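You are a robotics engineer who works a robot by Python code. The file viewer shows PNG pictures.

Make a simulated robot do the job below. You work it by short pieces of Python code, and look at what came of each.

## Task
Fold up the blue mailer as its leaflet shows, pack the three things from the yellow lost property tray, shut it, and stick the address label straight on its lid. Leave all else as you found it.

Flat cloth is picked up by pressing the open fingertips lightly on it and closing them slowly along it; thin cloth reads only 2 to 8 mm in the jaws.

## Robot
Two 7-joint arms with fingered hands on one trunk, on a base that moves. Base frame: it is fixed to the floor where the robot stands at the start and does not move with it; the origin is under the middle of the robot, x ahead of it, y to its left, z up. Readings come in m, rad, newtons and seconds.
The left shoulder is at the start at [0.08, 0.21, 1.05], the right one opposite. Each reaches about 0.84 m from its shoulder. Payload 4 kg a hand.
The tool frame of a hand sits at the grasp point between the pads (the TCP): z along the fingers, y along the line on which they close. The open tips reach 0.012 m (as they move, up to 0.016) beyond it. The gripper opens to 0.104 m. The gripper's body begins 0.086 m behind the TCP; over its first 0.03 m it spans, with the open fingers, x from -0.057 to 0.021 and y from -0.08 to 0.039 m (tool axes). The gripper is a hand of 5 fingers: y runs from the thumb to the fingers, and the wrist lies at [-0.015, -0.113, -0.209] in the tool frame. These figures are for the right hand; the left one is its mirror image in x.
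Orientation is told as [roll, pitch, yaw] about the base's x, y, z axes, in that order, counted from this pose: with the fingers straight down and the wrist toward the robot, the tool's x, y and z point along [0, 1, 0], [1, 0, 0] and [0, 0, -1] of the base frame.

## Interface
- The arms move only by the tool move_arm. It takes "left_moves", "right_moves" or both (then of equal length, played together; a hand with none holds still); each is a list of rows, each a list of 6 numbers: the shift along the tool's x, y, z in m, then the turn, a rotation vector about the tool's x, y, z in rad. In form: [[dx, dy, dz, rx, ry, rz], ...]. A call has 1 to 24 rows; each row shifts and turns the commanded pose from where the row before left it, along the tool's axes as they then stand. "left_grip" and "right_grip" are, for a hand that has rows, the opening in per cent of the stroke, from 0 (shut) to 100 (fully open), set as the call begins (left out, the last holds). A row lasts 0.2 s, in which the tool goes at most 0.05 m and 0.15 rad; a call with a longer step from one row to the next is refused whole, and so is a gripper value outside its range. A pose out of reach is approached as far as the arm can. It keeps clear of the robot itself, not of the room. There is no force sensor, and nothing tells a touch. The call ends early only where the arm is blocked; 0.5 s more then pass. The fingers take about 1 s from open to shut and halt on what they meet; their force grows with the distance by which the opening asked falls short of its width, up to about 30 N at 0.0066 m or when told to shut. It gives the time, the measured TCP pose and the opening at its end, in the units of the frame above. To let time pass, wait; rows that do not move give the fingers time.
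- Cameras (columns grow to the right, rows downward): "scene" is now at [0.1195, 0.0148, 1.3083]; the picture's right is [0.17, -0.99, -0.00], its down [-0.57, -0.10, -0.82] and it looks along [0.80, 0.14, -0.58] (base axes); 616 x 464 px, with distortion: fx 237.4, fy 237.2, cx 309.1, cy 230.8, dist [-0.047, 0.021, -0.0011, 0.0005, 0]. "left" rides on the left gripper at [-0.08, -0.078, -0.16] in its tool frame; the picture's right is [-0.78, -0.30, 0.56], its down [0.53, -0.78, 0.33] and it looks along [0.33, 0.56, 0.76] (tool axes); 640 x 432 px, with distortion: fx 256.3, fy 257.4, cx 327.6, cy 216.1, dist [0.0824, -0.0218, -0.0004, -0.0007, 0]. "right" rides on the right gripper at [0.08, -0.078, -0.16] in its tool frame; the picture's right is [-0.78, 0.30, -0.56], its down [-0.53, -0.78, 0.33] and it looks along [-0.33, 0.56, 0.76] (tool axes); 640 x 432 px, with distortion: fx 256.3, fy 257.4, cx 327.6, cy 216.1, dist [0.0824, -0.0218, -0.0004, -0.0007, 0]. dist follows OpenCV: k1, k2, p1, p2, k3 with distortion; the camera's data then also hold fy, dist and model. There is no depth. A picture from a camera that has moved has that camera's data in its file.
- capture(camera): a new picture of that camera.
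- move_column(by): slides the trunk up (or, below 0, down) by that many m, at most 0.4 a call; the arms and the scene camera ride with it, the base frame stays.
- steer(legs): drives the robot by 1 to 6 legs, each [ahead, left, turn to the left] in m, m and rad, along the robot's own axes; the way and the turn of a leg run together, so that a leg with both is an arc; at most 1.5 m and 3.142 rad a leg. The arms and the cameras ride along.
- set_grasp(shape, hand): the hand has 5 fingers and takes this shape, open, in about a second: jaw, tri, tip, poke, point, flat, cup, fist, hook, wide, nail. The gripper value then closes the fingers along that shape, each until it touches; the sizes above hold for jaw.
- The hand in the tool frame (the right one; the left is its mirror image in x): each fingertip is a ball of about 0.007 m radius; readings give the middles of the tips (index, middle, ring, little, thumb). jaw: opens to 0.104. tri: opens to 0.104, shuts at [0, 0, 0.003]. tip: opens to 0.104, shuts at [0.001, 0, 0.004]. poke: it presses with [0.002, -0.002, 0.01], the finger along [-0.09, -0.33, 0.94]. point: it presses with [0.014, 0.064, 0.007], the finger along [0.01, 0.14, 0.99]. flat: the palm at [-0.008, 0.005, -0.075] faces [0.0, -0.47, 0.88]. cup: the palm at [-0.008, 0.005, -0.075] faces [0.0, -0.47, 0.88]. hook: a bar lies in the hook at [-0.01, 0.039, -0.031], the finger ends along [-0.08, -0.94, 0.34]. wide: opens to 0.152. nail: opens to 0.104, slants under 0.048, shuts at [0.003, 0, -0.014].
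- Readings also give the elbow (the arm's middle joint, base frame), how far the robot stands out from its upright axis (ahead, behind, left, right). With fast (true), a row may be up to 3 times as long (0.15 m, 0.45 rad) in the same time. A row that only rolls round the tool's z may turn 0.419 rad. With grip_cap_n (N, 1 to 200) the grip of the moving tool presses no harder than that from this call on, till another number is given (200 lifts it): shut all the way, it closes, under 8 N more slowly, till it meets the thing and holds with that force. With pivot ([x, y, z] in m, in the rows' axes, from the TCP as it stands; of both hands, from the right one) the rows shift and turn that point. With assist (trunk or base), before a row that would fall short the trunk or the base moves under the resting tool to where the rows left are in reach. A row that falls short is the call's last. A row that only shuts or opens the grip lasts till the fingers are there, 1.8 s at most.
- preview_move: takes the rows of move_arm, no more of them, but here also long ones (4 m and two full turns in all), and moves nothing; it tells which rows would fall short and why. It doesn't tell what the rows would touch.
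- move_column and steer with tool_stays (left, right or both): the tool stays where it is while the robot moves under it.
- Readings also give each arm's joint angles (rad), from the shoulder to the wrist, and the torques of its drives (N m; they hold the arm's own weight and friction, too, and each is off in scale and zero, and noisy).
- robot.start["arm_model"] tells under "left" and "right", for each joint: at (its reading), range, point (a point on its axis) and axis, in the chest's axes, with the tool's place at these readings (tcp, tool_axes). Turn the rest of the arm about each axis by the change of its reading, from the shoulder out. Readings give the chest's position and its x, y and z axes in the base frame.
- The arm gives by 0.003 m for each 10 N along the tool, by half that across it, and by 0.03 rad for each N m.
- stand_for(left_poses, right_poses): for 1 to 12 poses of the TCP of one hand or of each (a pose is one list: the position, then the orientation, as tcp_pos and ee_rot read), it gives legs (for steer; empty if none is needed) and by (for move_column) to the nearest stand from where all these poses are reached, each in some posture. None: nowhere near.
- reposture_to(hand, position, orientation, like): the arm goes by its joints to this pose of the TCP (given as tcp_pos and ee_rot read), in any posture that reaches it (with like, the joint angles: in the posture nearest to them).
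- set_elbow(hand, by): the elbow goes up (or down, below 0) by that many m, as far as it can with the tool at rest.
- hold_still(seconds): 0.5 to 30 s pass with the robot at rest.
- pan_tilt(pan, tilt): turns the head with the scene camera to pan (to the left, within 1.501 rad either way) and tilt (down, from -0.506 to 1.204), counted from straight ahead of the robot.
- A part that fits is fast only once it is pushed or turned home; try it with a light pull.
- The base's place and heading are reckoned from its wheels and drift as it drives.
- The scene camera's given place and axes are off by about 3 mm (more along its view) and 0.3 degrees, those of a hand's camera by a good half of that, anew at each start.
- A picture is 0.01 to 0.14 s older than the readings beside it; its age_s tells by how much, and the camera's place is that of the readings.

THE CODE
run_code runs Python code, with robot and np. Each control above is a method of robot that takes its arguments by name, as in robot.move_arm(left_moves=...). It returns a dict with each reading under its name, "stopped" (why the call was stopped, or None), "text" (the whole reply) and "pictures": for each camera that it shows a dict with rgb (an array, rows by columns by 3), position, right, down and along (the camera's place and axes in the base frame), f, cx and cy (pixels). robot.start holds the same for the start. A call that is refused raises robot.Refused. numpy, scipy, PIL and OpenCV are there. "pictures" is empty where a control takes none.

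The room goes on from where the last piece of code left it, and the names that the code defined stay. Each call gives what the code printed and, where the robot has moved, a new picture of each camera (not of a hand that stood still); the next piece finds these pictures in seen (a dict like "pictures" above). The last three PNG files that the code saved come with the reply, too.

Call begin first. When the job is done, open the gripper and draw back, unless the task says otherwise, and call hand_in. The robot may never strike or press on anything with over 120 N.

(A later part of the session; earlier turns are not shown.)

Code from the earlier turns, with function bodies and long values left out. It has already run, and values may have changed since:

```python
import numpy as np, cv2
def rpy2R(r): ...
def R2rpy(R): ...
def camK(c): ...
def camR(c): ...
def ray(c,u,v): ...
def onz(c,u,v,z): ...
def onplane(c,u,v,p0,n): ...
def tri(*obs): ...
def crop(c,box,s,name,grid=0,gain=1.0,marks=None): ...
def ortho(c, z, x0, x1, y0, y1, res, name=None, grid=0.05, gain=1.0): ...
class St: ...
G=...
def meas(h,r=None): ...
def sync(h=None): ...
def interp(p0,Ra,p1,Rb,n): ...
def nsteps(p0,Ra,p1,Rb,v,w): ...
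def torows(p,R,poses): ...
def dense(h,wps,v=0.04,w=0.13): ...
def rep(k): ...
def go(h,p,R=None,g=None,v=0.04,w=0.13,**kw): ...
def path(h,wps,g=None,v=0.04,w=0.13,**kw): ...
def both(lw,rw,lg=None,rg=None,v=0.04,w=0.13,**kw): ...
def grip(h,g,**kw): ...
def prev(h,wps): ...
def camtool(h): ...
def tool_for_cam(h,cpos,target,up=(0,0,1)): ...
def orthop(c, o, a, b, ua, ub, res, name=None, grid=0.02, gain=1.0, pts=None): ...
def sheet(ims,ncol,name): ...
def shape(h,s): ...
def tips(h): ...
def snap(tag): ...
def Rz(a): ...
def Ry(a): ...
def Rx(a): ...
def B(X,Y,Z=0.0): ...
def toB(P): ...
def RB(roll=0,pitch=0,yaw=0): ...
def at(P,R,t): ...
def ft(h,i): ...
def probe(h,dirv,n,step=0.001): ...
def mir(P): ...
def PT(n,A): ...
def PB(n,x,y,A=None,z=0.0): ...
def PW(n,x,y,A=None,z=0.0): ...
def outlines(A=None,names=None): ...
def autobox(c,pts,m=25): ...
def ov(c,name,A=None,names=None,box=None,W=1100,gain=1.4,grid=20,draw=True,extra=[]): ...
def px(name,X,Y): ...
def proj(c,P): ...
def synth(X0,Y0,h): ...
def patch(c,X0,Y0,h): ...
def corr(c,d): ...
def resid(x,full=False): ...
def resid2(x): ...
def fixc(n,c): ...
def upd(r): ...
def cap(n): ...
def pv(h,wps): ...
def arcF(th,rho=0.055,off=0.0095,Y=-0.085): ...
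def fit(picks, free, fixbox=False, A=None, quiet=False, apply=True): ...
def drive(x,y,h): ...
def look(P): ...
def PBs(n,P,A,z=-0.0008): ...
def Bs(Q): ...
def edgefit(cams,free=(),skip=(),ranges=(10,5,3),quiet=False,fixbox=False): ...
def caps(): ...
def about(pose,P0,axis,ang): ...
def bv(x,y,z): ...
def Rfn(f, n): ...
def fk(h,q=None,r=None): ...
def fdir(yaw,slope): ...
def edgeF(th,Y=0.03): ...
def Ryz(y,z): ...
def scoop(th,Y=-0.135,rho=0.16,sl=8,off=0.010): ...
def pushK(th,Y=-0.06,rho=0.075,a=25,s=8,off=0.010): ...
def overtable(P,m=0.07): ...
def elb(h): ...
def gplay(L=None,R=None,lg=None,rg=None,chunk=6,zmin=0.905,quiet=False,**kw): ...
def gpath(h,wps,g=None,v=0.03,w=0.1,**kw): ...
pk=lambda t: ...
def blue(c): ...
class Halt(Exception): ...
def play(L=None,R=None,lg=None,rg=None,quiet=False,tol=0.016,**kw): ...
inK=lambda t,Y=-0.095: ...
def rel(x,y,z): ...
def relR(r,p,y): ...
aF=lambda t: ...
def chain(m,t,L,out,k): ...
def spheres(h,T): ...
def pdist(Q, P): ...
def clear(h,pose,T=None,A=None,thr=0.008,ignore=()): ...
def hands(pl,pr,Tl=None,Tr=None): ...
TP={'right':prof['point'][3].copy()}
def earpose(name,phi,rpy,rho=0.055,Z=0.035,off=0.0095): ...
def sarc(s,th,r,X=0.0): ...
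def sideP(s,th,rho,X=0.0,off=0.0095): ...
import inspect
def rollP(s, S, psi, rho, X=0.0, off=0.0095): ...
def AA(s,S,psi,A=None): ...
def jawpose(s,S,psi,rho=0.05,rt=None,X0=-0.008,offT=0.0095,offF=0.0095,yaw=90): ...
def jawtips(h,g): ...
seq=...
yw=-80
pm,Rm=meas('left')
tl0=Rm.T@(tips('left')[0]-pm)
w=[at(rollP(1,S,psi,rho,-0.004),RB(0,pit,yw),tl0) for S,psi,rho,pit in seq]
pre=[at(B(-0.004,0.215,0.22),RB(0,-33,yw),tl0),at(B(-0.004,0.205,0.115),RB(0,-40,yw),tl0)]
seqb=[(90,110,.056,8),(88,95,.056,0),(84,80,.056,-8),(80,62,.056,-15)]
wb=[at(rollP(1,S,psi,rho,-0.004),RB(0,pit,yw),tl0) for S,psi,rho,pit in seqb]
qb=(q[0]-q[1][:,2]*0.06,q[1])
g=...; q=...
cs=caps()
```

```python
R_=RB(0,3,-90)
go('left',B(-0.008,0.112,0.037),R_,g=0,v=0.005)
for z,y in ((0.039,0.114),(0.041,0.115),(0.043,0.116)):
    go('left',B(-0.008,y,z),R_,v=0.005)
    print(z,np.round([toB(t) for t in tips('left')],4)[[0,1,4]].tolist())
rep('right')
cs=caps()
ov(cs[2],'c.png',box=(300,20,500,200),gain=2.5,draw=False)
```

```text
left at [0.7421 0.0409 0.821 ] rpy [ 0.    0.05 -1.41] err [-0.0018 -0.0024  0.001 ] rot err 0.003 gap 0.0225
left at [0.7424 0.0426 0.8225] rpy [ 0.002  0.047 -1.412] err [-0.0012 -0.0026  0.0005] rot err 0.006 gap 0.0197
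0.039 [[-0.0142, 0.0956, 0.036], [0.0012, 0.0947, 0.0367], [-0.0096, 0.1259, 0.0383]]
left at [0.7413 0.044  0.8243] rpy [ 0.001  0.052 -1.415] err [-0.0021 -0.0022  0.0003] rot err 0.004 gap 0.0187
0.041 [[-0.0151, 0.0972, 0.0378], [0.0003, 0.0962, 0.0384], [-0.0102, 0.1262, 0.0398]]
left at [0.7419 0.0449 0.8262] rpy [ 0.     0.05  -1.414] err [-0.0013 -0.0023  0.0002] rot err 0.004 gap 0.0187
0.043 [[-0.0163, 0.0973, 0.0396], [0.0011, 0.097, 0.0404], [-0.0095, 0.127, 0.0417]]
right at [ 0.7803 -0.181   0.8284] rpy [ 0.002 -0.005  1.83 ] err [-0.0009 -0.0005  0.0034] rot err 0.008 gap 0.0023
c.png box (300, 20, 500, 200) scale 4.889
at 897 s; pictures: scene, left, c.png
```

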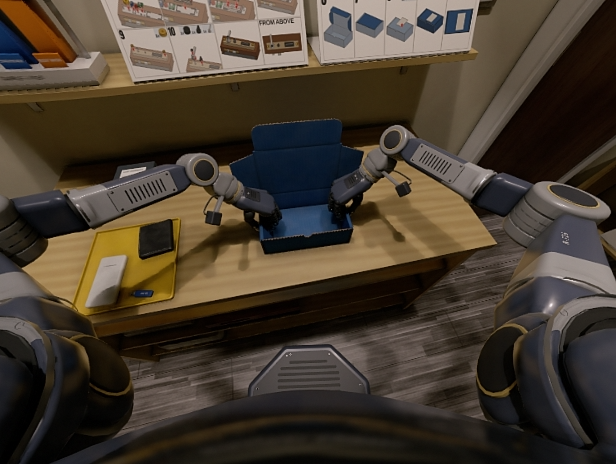

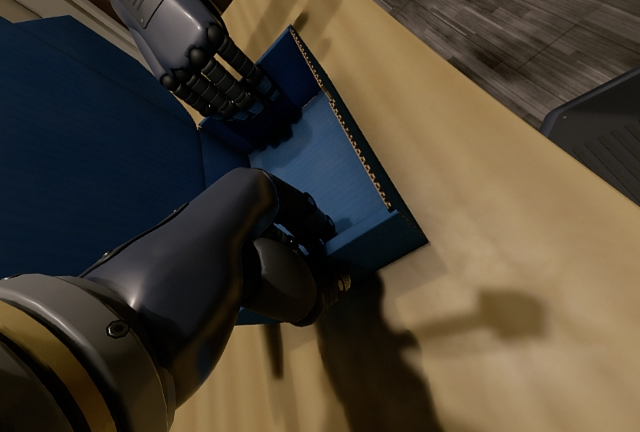

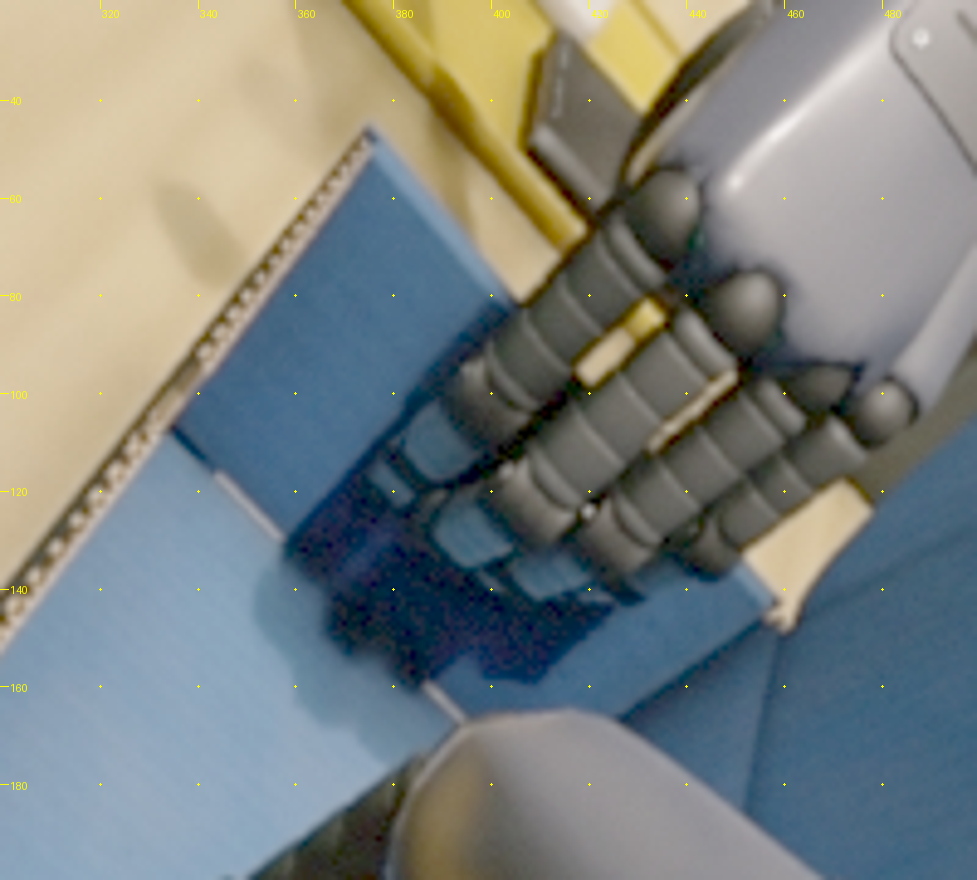

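```python
for pit,z in ((-1,0.042),(-5,0.042),(-9,0.042),(-13,0.042)):
    go('left',B(-0.008,0.116,z),RB(0,pit,-90),v=0.005,w=0.04)
    print(pit,np.round([toB(t) for t in tips('left')],4)[[0,1,4]].tolist())
    if G.last['left_opening' if 'left_opening' in G.last else [k for k in G.last if 'left' in k and ('open' in k or 'gap' in k or 'grip' in k)][0]]<0.0125 if False else False: break
rep('right')
cs=caps()
ov(cs[2],'c.png',box=(300,20,500,200),gain=2.5,draw=False)
```

```text
left at [0.7412 0.0479 0.8243] rpy [-0.001 -0.016 -1.417] err [-0.002   0.0007 -0.0007] rot err 0.006 gap 0.0172
-1 [[-0.0154, 0.1032, 0.0382], [0.0015, 0.1017, 0.0399], [-0.0097, 0.1286, 0.0404]]
left at [0.7435 0.0477 0.8245] rpy [ 0.005 -0.081 -1.411] err [ 0.0003  0.0005 -0.0005] rot err 0.008 gap 0.0158
-5 [[-0.0135, 0.105, 0.0402], [0.0027, 0.1044, 0.0421], [-0.0078, 0.1252, 0.0404]]
left at [0.7411 0.0474 0.8236] rpy [ 0.002 -0.149 -1.415] err [-0.0021  0.0002 -0.0014] rot err 0.009 gap 0.0124
-9 [[-0.0121, 0.1066, 0.0401], [0.0015, 0.1049, 0.0407], [-0.0095, 0.124, 0.0383]]
left at [0.7409 0.0471 0.8237] rpy [ 0.    -0.212 -1.419] err [-0.0023 -0.0001 -0.0013] rot err 0.017 gap 0.0108
-13 [[-0.0148, 0.1058, 0.0395], [0.0012, 0.1046, 0.0416], [-0.0101, 0.1248, 0.0379]]
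right at [ 0.7813 -0.183   0.8299] rpy [ 0.002 -0.002  1.825] err [ 0.0001 -0.0025  0.0049] rot err 0.003 gap 0.0021
c.png box (300, 20, 500, 200) scale 4.889
at 901 s; pictures: scene, left, c.png
```

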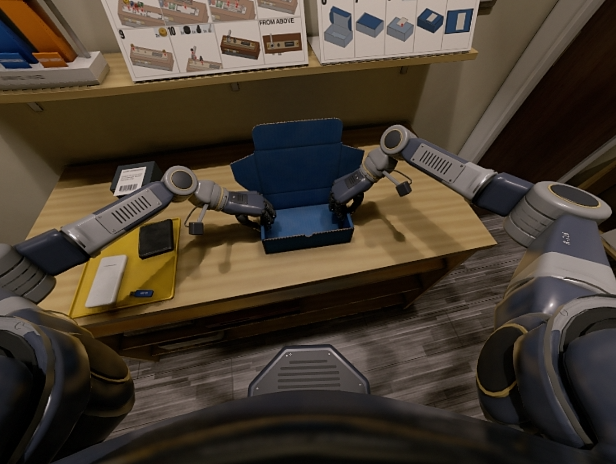

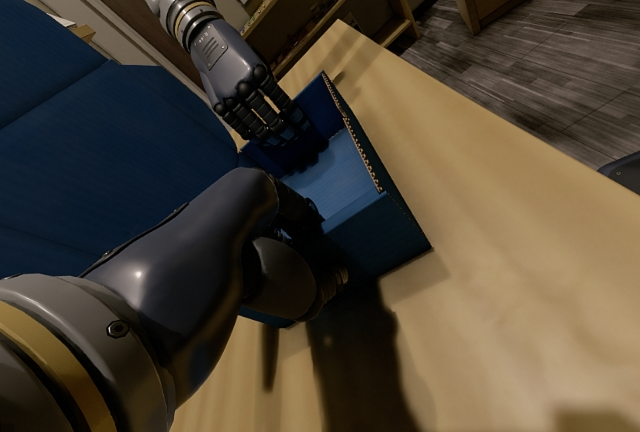

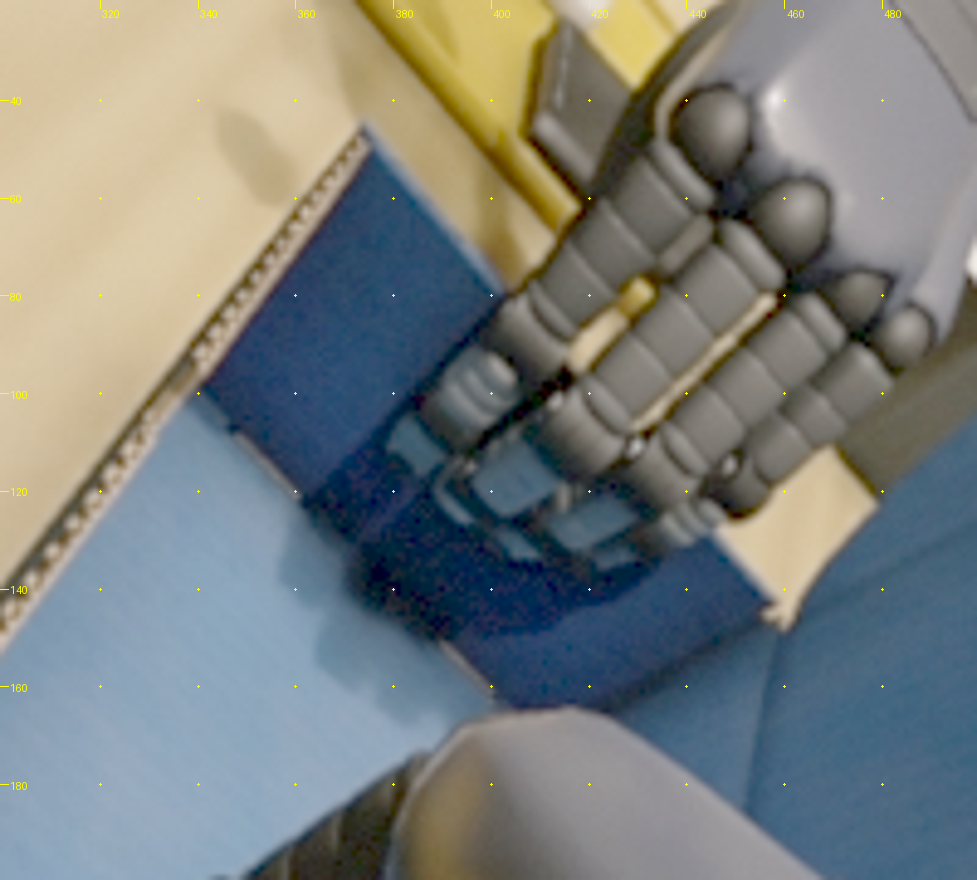

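```python
for pit,z in ((-6,0.040),(0,0.038),(3,0.036),(3,0.04)):
    go('left',B(-0.008,0.116,z),RB(0,pit,-90),v=0.005,w=0.05)
    print(pit,np.round([toB(t) for t in tips('left')],4)[[0,1,4]].tolist())
robot.hold_still(seconds=5)
grip('left',35)
cs=caps()
ov(cs[2],'a.png',box=(300,20,500,200),gain=2.5,draw=False)
gpath('left',[(B(-0.008,0.116,0.12),RB(0,0,-90)),(B(-0.03,0.14,0.18),RB(0,-5,-85))],v=0.03)
cs=caps()
ov(cs[2],'b.png',box=(300,20,500,200),gain=2.5,draw=False)
go('right',B(-0.008,-0.117,0.046),G.cmd['right'][1]) if False else None
grip('right',35)
pr,Rr_=G.cmd['right']
gpath('right',[(pr+np.array([0,0,0.085]),Rr_),(B(-0.03,-0.14,0.18),RB(0,-5,85))],v=0.03)
cs=caps(); G.A.update(AA(1,90,178)); G.A['eFL']=90; G.A['eKL']=90
edgefit(cs,free=('K','lid'),skip=('F','eFL','eFR','eKR','eKL','base'),ranges=(10,5,3))
ov(cs[1],'c.png',gain=2.2,draw=False)
```

```text
left at [0.7419 0.047  0.8239] rpy [ 0.    -0.101 -1.42 ] err [-0.0013 -0.0002  0.0009] rot err 0.010 gap 0.0112
-6 [[-0.0139, 0.1057, 0.0385], [0.0016, 0.1052, 0.0408], [-0.0091, 0.1248, 0.0391]]
left at [0.7406 0.0469 0.8213] rpy [-0.003  0.003 -1.414] err [-0.0026 -0.0003  0.0003] rot err 0.005 gap 0.0107
0 [[-0.0162, 0.1076, 0.0369], [0.0002, 0.1062, 0.0377], [-0.0095, 0.1256, 0.0362]]
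left at [0.7406 0.0465 0.8208] rpy [-0.002  0.052 -1.417] err [-0.0026 -0.0007  0.0018] rot err 0.006 gap 0.0107
3 [[-0.0157, 0.1069, 0.0354], [0.0001, 0.1058, 0.0368], [-0.0096, 0.1253, 0.0362]]
left at [0.7428 0.0466 0.8236] rpy [-0.003  0.057 -1.419] err [-0.0004 -0.0006  0.0006] rot err 0.010 gap 0.0106
3 [[-0.0135, 0.1067, 0.0382], [0.0023, 0.1055, 0.0395], [-0.0074, 0.1251, 0.039]]
left at [0.7415 0.0462 0.8229] rpy [-0.003  0.057 -1.419] err [-0.0017 -0.001  -0.0001] rot err 0.010 gap 0.0365
a.png box (300, 20, 500, 200) scale 4.889
left at [0.7151 0.0638 0.964 ] rpy [-0.005 -0.081 -1.324] err [-0.0026 -0.0036  0.001 ] rot err 0.008 gap 0.0365
  elbow [0.4768, 0.4041, 1.1618]
b.png box (300, 20, 500, 200) scale 4.889
right at [ 0.7811 -0.1805  0.8272] rpy [ 0.005 -0.002  1.832] err [-0.0001  0.      0.0022] rot err 0.010 gap 0.0378
right at [ 0.7607 -0.2096  0.9647] rpy [ 0.002 -0.093  1.646] err [-0.0016 -0.0006  0.0017] rot err 0.007 gap 0.0364
  elbow [0.5454, -0.5192, 1.1323]
box [ 0.7809 -0.0656  0.1473] {'K': (96.6, 4), 'lid': (-9.0, 4)} n 380 med res 0.52
c.png box (69, 67, 456, 384) scale 2.776
at 915 s; pictures: scene, right, left, a.png, b.png, c.png
```

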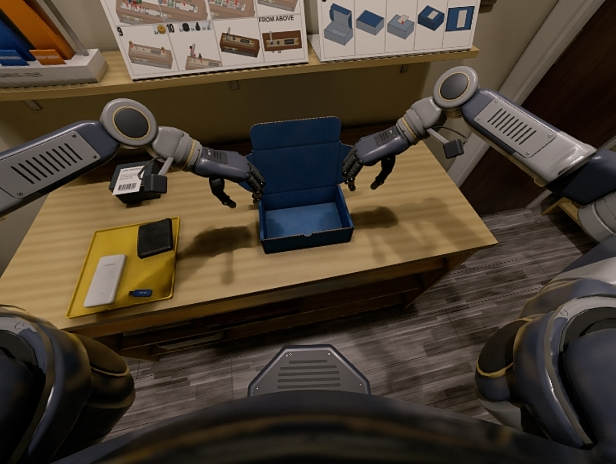

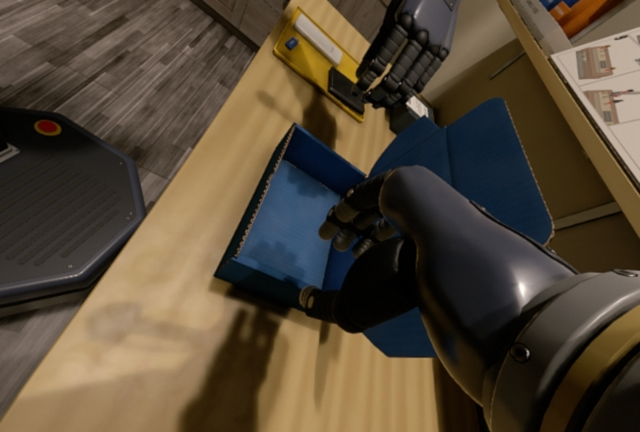

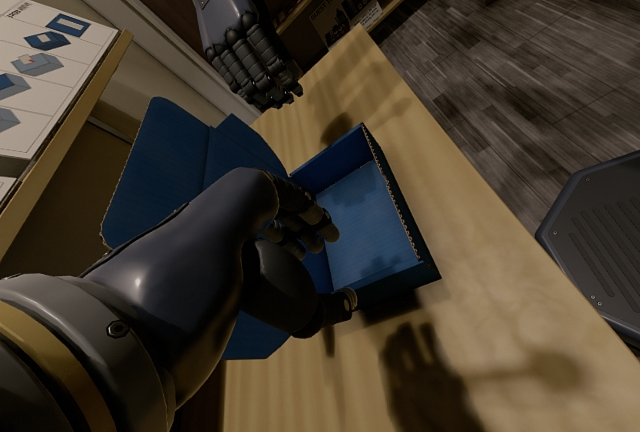

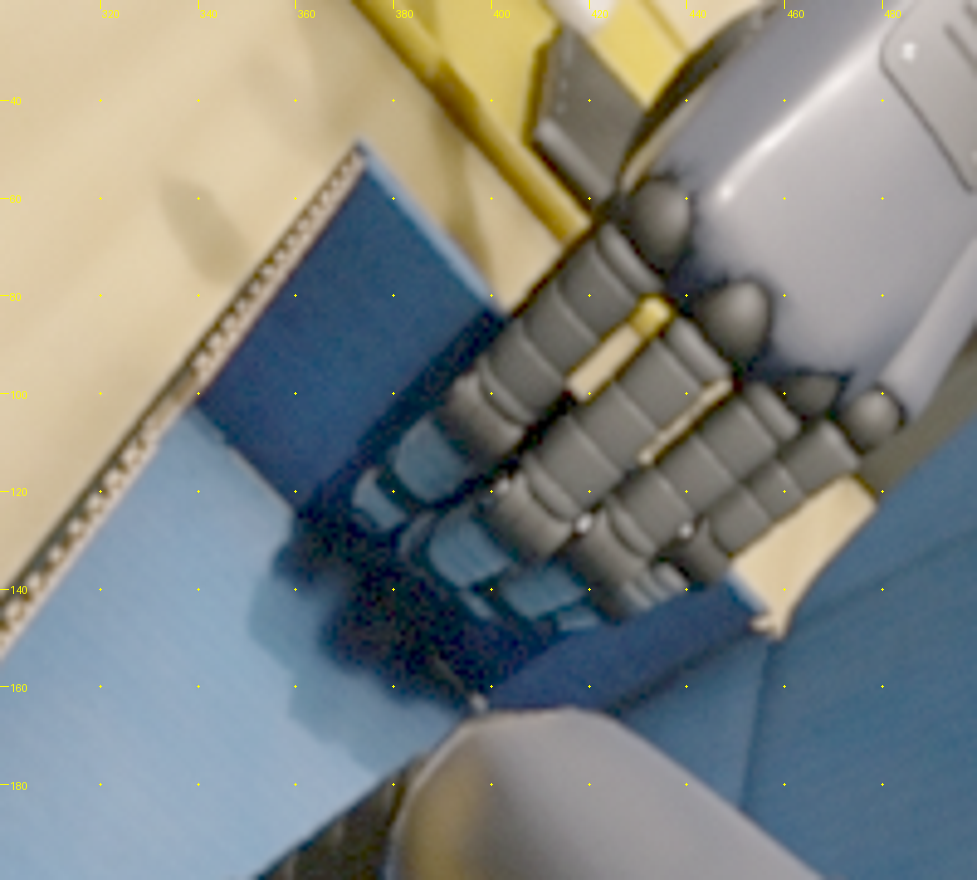

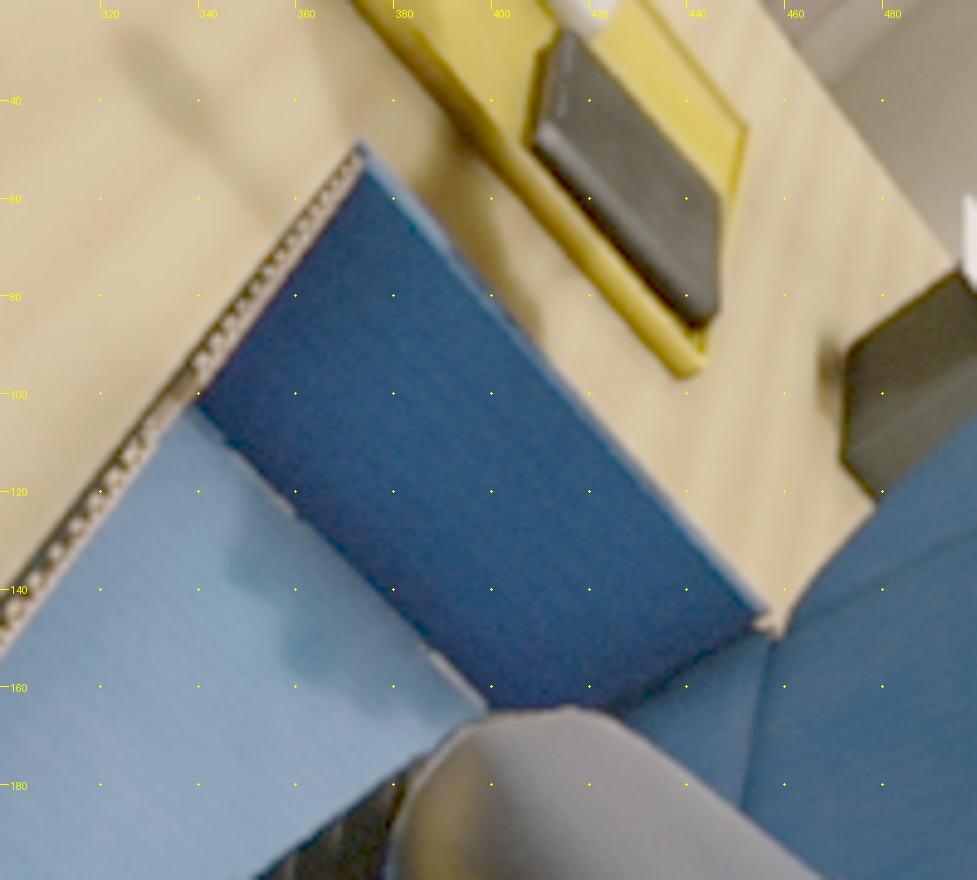

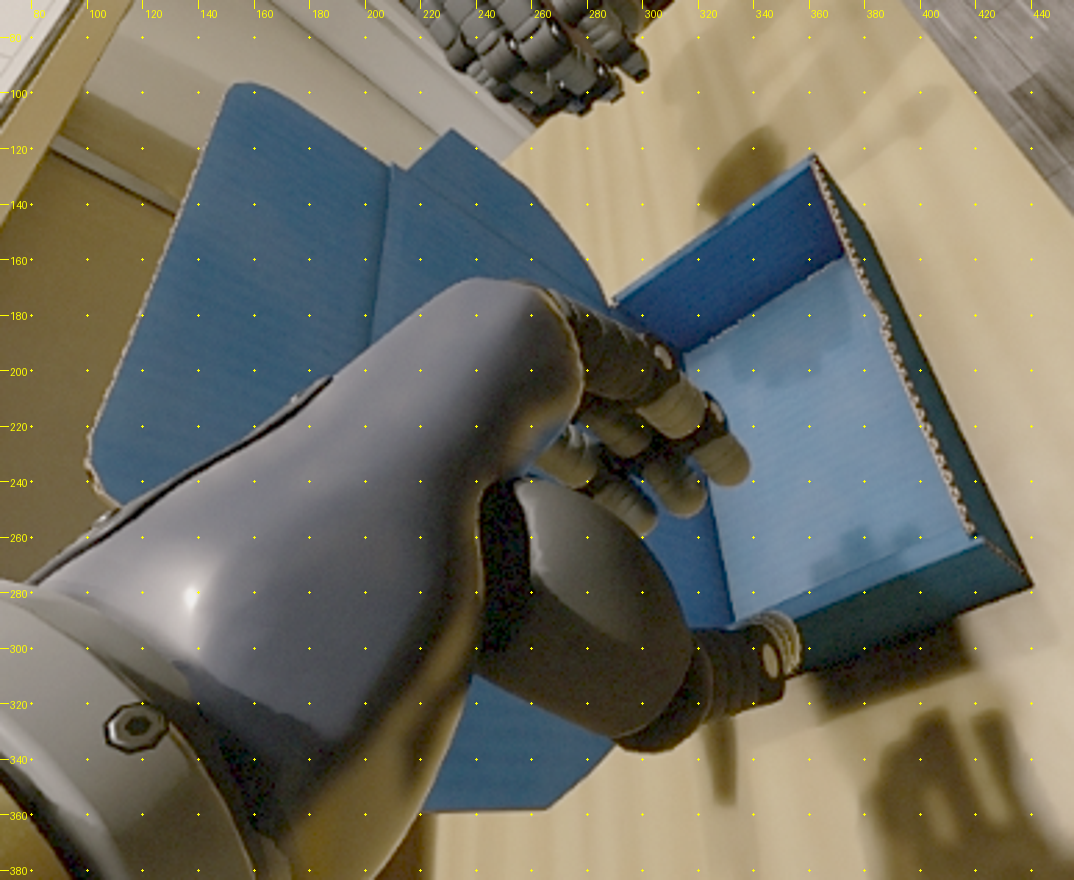

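```python
G.A['K']=88.5; G.A['lid']=0; G.box=[0.771,-0.066,0.155]
edgefit(cs,free=('lid',),skip=('F','eFL','eFR','eKR','eKL','base'),ranges=(10,5,3))
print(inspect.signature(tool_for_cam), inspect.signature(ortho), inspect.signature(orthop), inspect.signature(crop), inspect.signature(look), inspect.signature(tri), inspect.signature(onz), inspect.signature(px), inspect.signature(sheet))
print(G.last.keys())
Rv=rpy2R([0,0,0.19+0.0])
q=(np.array([0.60,0.36,1.0]),rpy2R([0,0,0.0]))
print(pv('left',[(np.array([0.66,0.25,1.02]),rpy2R([0,0,-0.7])),q]))
ov(cs[0],'a.png',box=(150,94,420,290))
```

```text
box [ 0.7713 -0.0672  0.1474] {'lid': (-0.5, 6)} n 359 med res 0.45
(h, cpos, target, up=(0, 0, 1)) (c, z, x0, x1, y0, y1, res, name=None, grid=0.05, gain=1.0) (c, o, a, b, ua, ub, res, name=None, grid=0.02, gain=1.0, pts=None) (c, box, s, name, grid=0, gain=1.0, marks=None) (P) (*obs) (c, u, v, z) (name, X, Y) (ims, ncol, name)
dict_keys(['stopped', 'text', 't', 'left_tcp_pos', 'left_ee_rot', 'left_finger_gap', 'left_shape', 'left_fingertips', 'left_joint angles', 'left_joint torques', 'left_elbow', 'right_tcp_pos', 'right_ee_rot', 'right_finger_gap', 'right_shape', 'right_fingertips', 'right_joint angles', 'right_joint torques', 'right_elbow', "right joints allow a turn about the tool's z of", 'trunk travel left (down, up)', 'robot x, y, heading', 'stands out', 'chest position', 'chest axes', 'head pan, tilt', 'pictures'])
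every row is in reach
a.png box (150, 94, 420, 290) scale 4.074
at 915 s; pictures: scene, a.png
```

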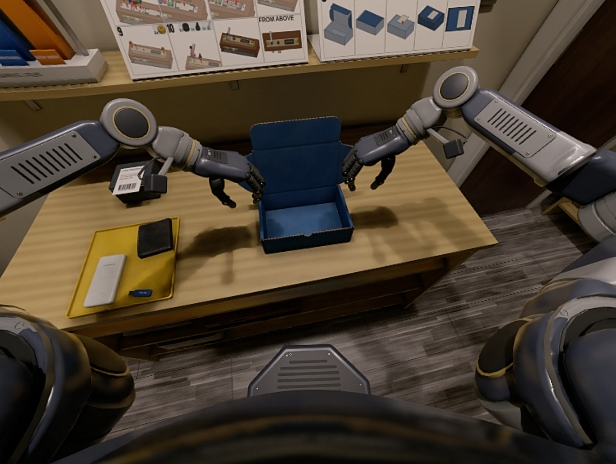

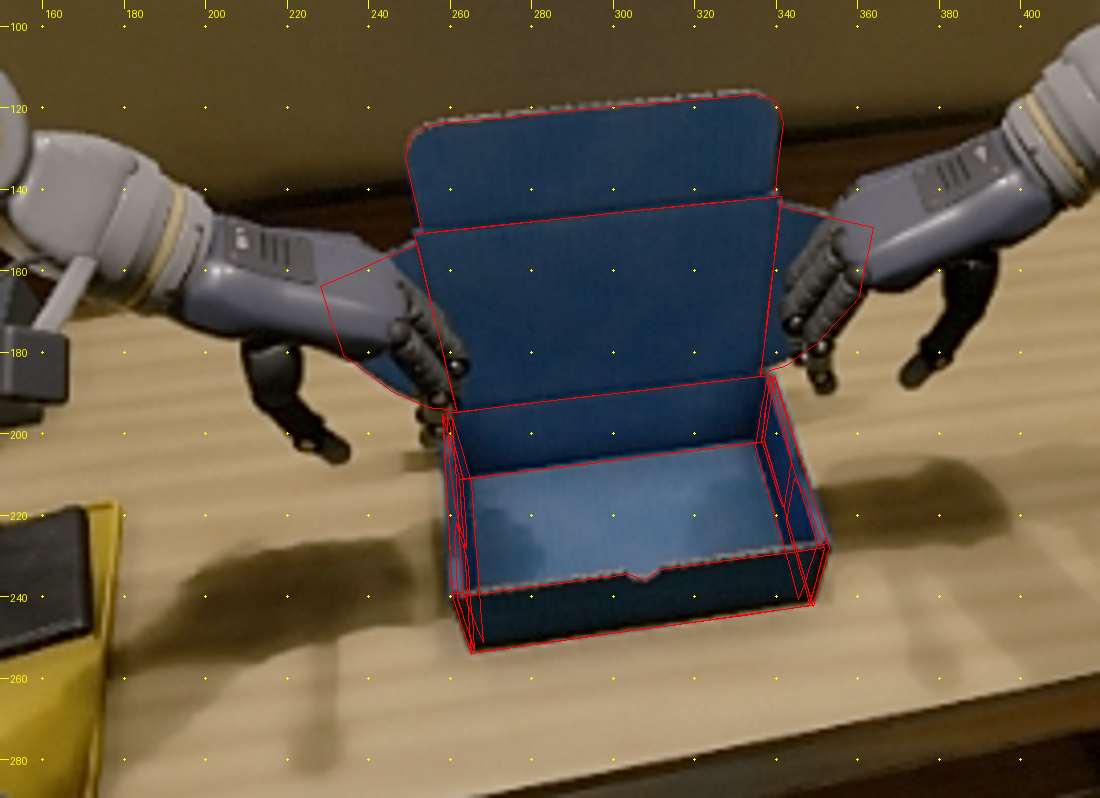

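```python
look(np.array([0.72,0.33,0.79]))
cS=cap('scene')
gpath('left',[(np.array([0.66,0.25,1.0]),rpy2R([0,0,-0.7])),(np.array([0.66,0.49,0.95]),rpy2R([0,0,0.15]))],g=100,v=0.045)
cL=cap('left'); cS2=cap('scene')
crop(cS,(180,100,420,340),4,'a.png',grid=20,gain=1.3)
ortho(cL,0.80,0.48,0.88,0.22,0.62,0.0004,'b.png',grid=0.05,gain=1.3)
ortho(cS,0.80,0.48,0.88,0.22,0.62,0.0004,'c.png',grid=0.05,gain=1.3)
```

```text
left at [0.6587 0.492  0.9481] rpy [-0.001 -0.002  0.146] err [-0.0013  0.002  -0.0019] rot err 0.005 gap 0.0983
  elbow [0.2522, 0.4154, 1.2078]
at 922 s; pictures: scene, left, a.png, b.png, c.png
```

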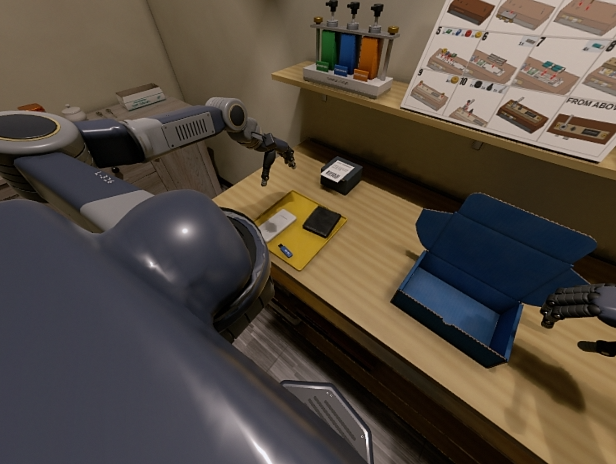

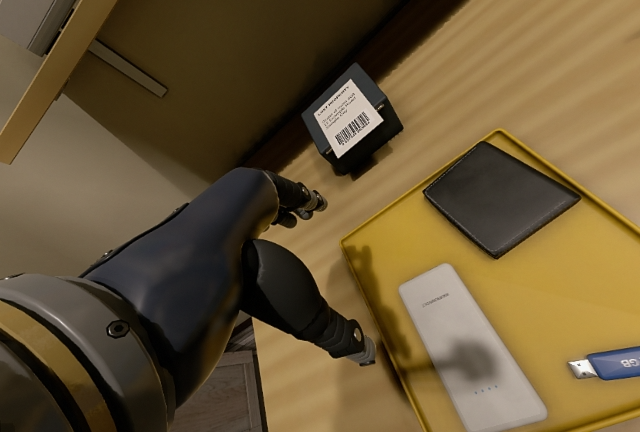

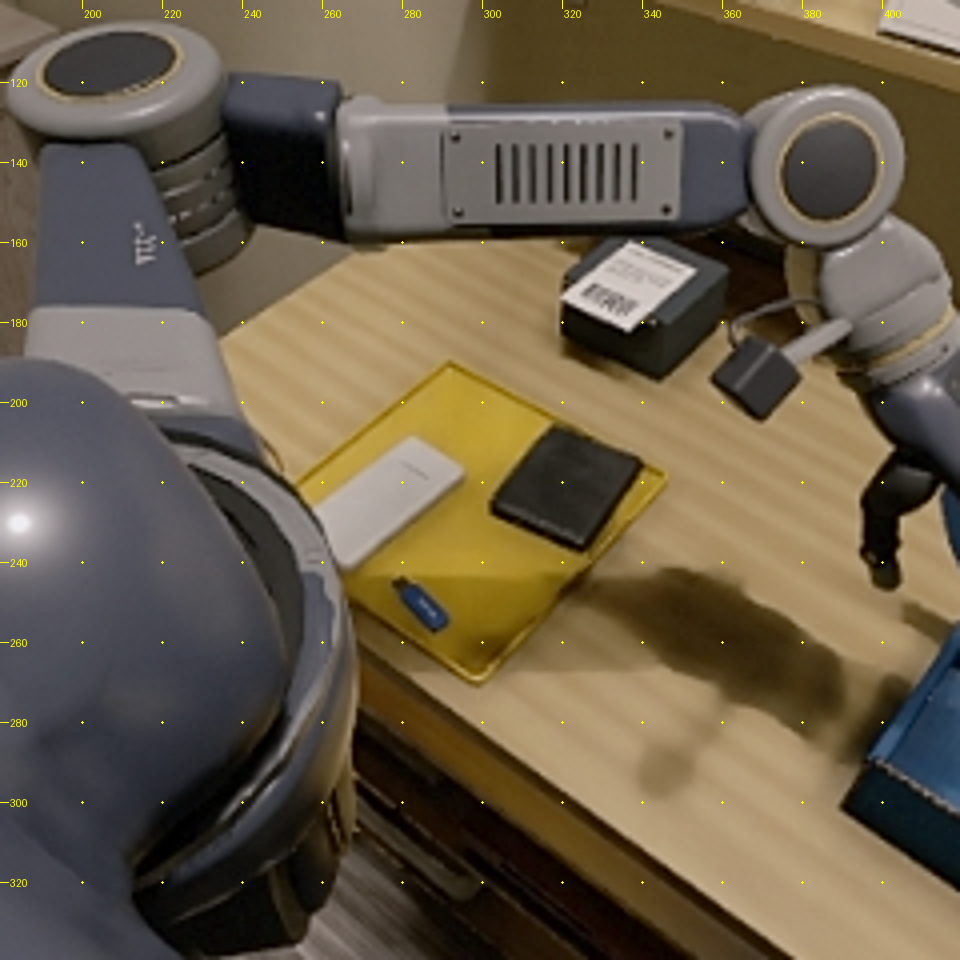

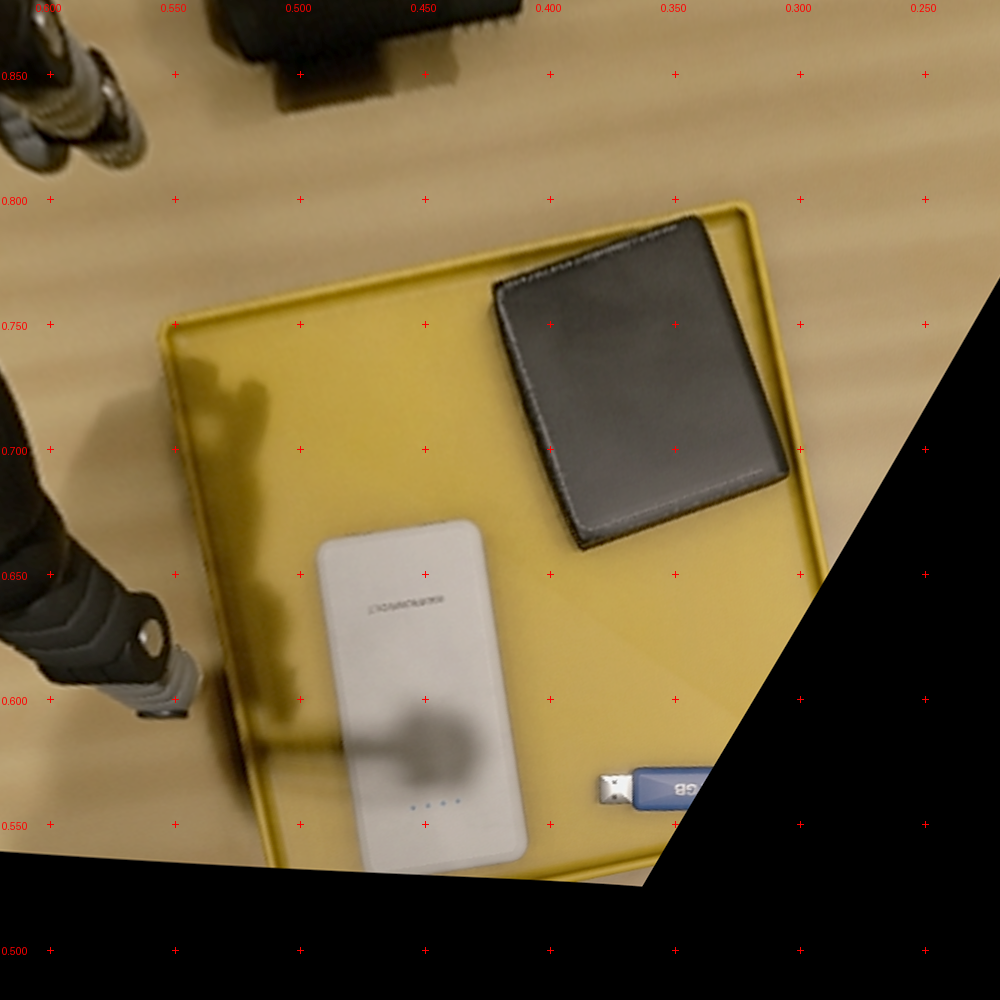

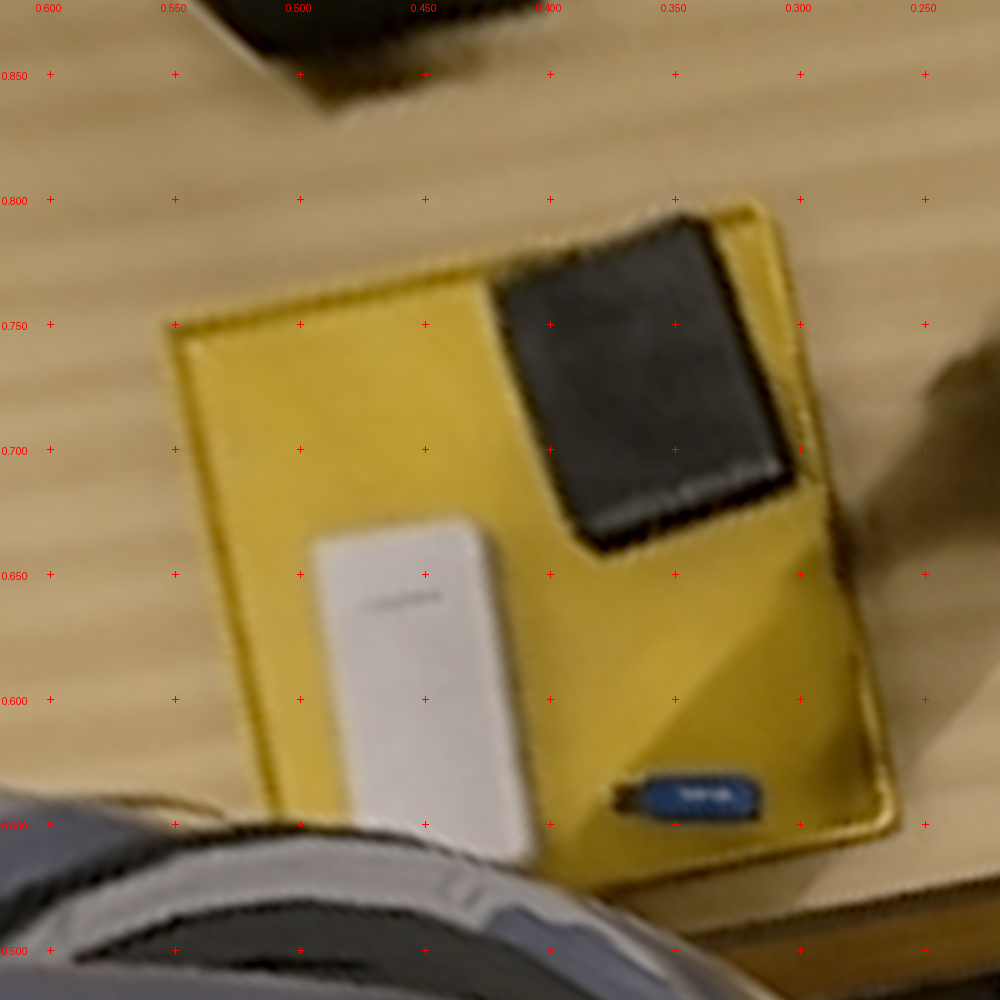

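```python
PBc=np.array([0.601,0.4513]); PByaw=0.14
for yw_ in (PByaw-np.pi/2,PByaw+np.pi/2):
    Rg=rpy2R([0,0,yw_])
    p=np.array([*PBc,0.798])-Rg[:,0]*0.004
    mid=(np.array([0.64,0.47,0.93]),rpy2R([0,0,(yw_+0.15)/2]))
    print(yw_,str(pv('left',[mid,(p+[0,0,0.09],Rg),(p,Rg)]))[:400])
    print(robot.stand_for(left_poses=[[*p,0,0,yw_],[*B(0.012,0,0.013),0,0,G.box[2]]])['text'][:300])
print(G.last['left_joint angles']); print([j['range'] for j in robot.start['arm_model']['left']['joints']] if 'joints' in robot.start['arm_model']['left'] else robot.start['arm_model']['left'].keys())
q=(B(0.012,0,0.013),RB(0,0,0))
print(clear('left',q,T=jawtips('left',78),thr=0.015))
```

```text
-1.4307963267948964 every row is in reach
legs: [[0.0, 0.075, 0.0]]
by: 0.0
1.7107963267948967 every row is in reach
legs: []
by: 0.0
[1.782, 1.768, -1.731, 1.524, 1.923, -0.787, -0.236]
dict_keys(['at', 'range', 'point', 'axis', 'slides', 'tcp', 'tool_axes'])
['base/middletip 2', 'K/middle0 -8', 'lid/middle0 2', 'table/middletip 4']
at 922 s; pictures: scene
```

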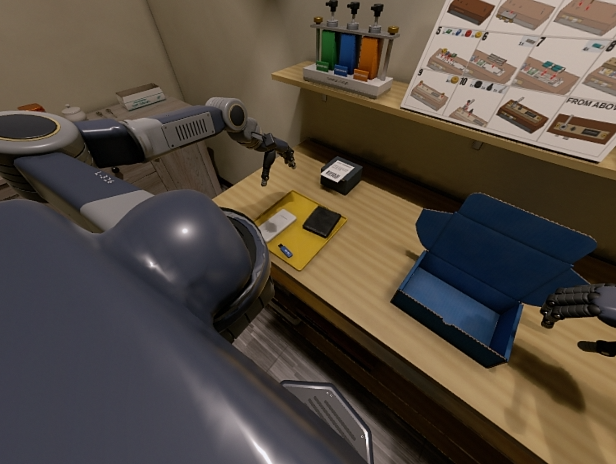

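```python
Rg=rpy2R([0,0,PByaw+np.pi/2]); pg=np.array([*PBc,0.798])-Rg[:,0]*0.004
gpath('left',[(np.array([0.64,0.47,0.93]),rpy2R([0,0,0.9])),(pg+[0,0,0.09],Rg),(pg+[0,0,0.04],Rg)],g=85,v=0.04)
print(G.last['left_joint angles'], robot.start['arm_model']['left']['range'])
print(np.round(tips('left'),4))
cL2=cap('left'); cS2=cap('scene')
ortho(cL2,0.80,0.48,0.88,0.22,0.62,0.0004,'b.png',grid=0.05,gain=1.3)
```

```text
left at [0.6049 0.4488 0.8388] rpy [0.    0.003 1.709] err [-0.0001 -0.0031  0.0008] rot err 0.003 gap 0.0896
  elbow [0.3429, 0.4325, 1.166]
[1.477, 1.58, -1.976, 1.787, 0.911, -1.496, 2.152] [[-1.8675, 1.8675], [-1.15192, 2.16421], [-2.56563, 2.56563], [0.03491, 2.56563], [-2.86234, 2.86234], [-2.00713, 2.00713], [-3.00197, 3.00197]]
[[0.6049 0.4998 0.8349]
 [0.587  0.4992 0.8353]
 [0.5697 0.4965 0.838 ]
 [0.555  0.4945 0.8556]
 [0.6117 0.3972 0.8357]]
at 928 s; pictures: scene, left, b.png
```

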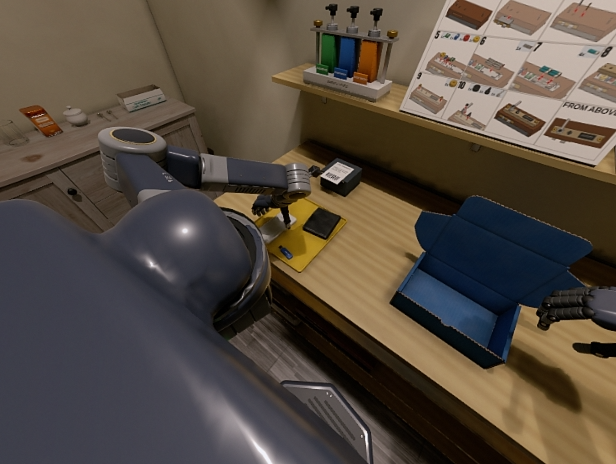

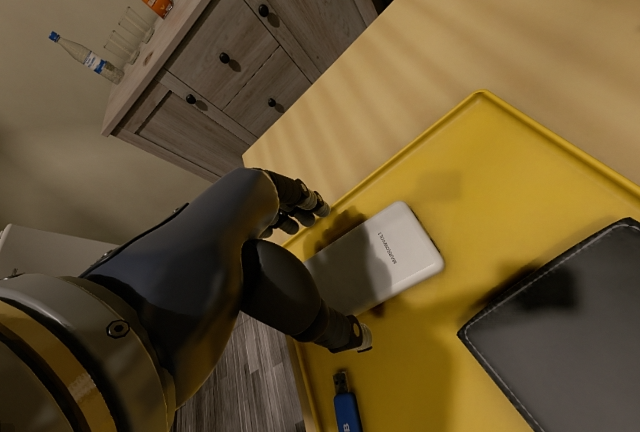

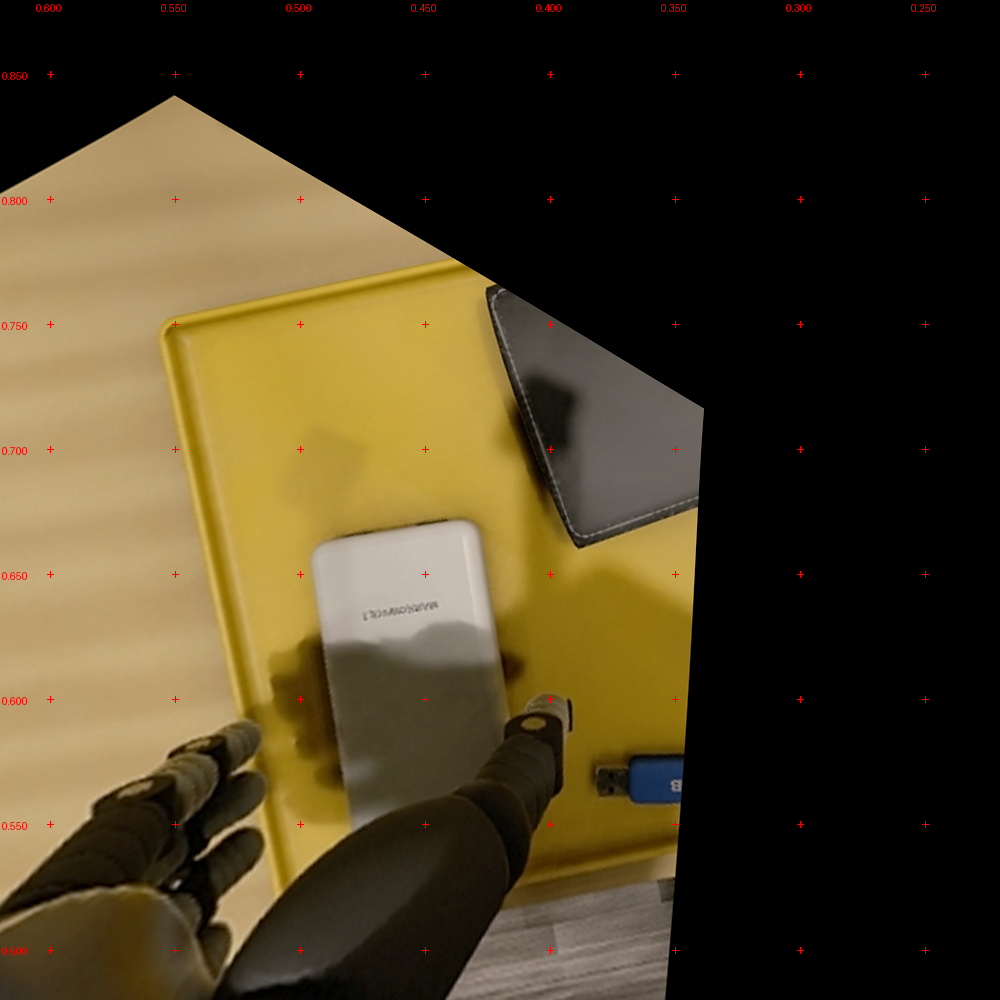

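```python
pg[1]+=0.003
go('left',pg+[0,0,0.012],Rg,v=0.02)
for dz in (0.004,0.001,-0.002):
    go('left',pg+[0,0,dz],Rg,v=0.01)
print(np.round(tips('left'),4))
```

```text
left at [0.604  0.4532 0.8093] rpy [0.002 0.002 1.709] err [-0.001  -0.0017 -0.0007] rot err 0.003 gap 0.0896
left at [0.6055 0.4529 0.8022] rpy [0.002 0.003 1.709] err [ 0.0005 -0.002   0.0002] rot err 0.004 gap 0.0896
left at [0.6046 0.4529 0.8008] rpy [0.    0.002 1.709] err [-0.0004 -0.002   0.0018] rot err 0.003 gap 0.0896
left at [0.6041 0.4528 0.7975] rpy [0.002 0.003 1.709] err [-0.0009 -0.0021  0.0015] rot err 0.004 gap 0.0895
[[0.6041 0.5038 0.7936]
 [0.5862 0.5032 0.7941]
 [0.5689 0.5005 0.7968]
 [0.5543 0.4985 0.8144]
 [0.6109 0.4012 0.7944]]
at 930 s; pictures: scene, left
```

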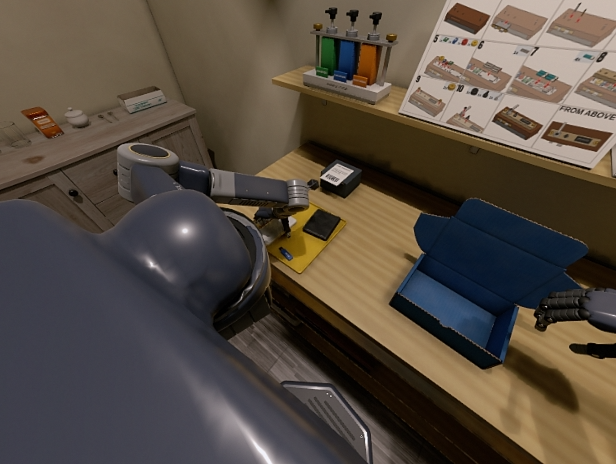

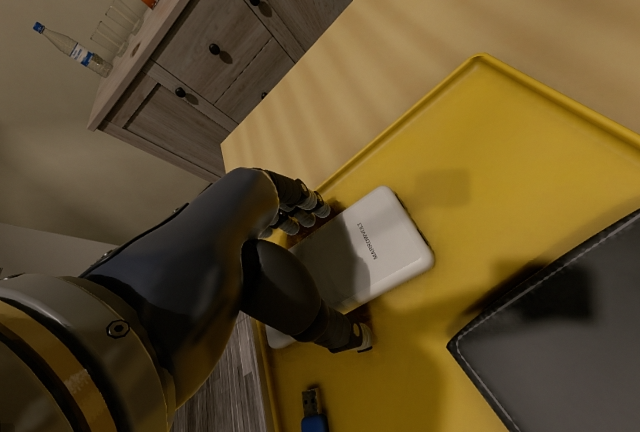

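```python
go('left',pg+[0,0,-0.005],Rg,v=0.01)
print(np.round(tips('left'),4)[[0,4]].tolist())
go('left',pg+[0,0,-0.002],Rg,v=0.01)
grip('left',0,grip_cap_n=25)
print(np.round(tips('left'),4).tolist())
go('left',pg+[0,0,0.012],Rg,v=0.008)
go('left',pg+[0,0,0.04],Rg,v=0.015)
print(np.round(tips('left'),4).tolist())
cS2=cap('scene'); crop(cS2,(220,150,380,290),6,'a.png',grid=0,gain=1.3)
```

```text
left at [0.6041 0.4532 0.7968] rpy [ 0.    -0.004  1.709] err [-0.0009 -0.0017  0.0038] rot err 0.004 gap 0.0889
[[0.6041, 0.5042, 0.7933], [0.6109, 0.4017, 0.7933]]
left at [0.6042 0.4529 0.7969] rpy [ 0.002 -0.004  1.709] err [-0.0008 -0.002   0.0009] rot err 0.005 gap 0.089
left at [0.6044 0.4535 0.7973] rpy [ 0.002 -0.004  1.709] err [-0.0006 -0.0014  0.0013] rot err 0.005 gap 0.0777
[[0.6039, 0.4978, 0.7937], [0.5877, 0.4986, 0.7933], [0.5724, 0.4941, 0.7964], [0.558, 0.4768, 0.8087], [0.6101, 0.409, 0.7953]]
left at [0.6057 0.4515 0.8122] rpy [0.    0.    1.708] err [ 0.0007 -0.0034  0.0022] rot err 0.003 gap 0.0486
left at [0.6059 0.4529 0.8399] rpy [0.002 0.    1.708] err [ 0.0009 -0.002   0.0019] rot err 0.003 gap 0.0165
[[0.6094, 0.47, 0.8365], [0.5926, 0.4707, 0.8354], [0.5761, 0.4654, 0.8394], [0.5607, 0.4668, 0.8523], [0.6077, 0.439, 0.8369]]
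at 934 s; pictures: scene, left, a.png
```

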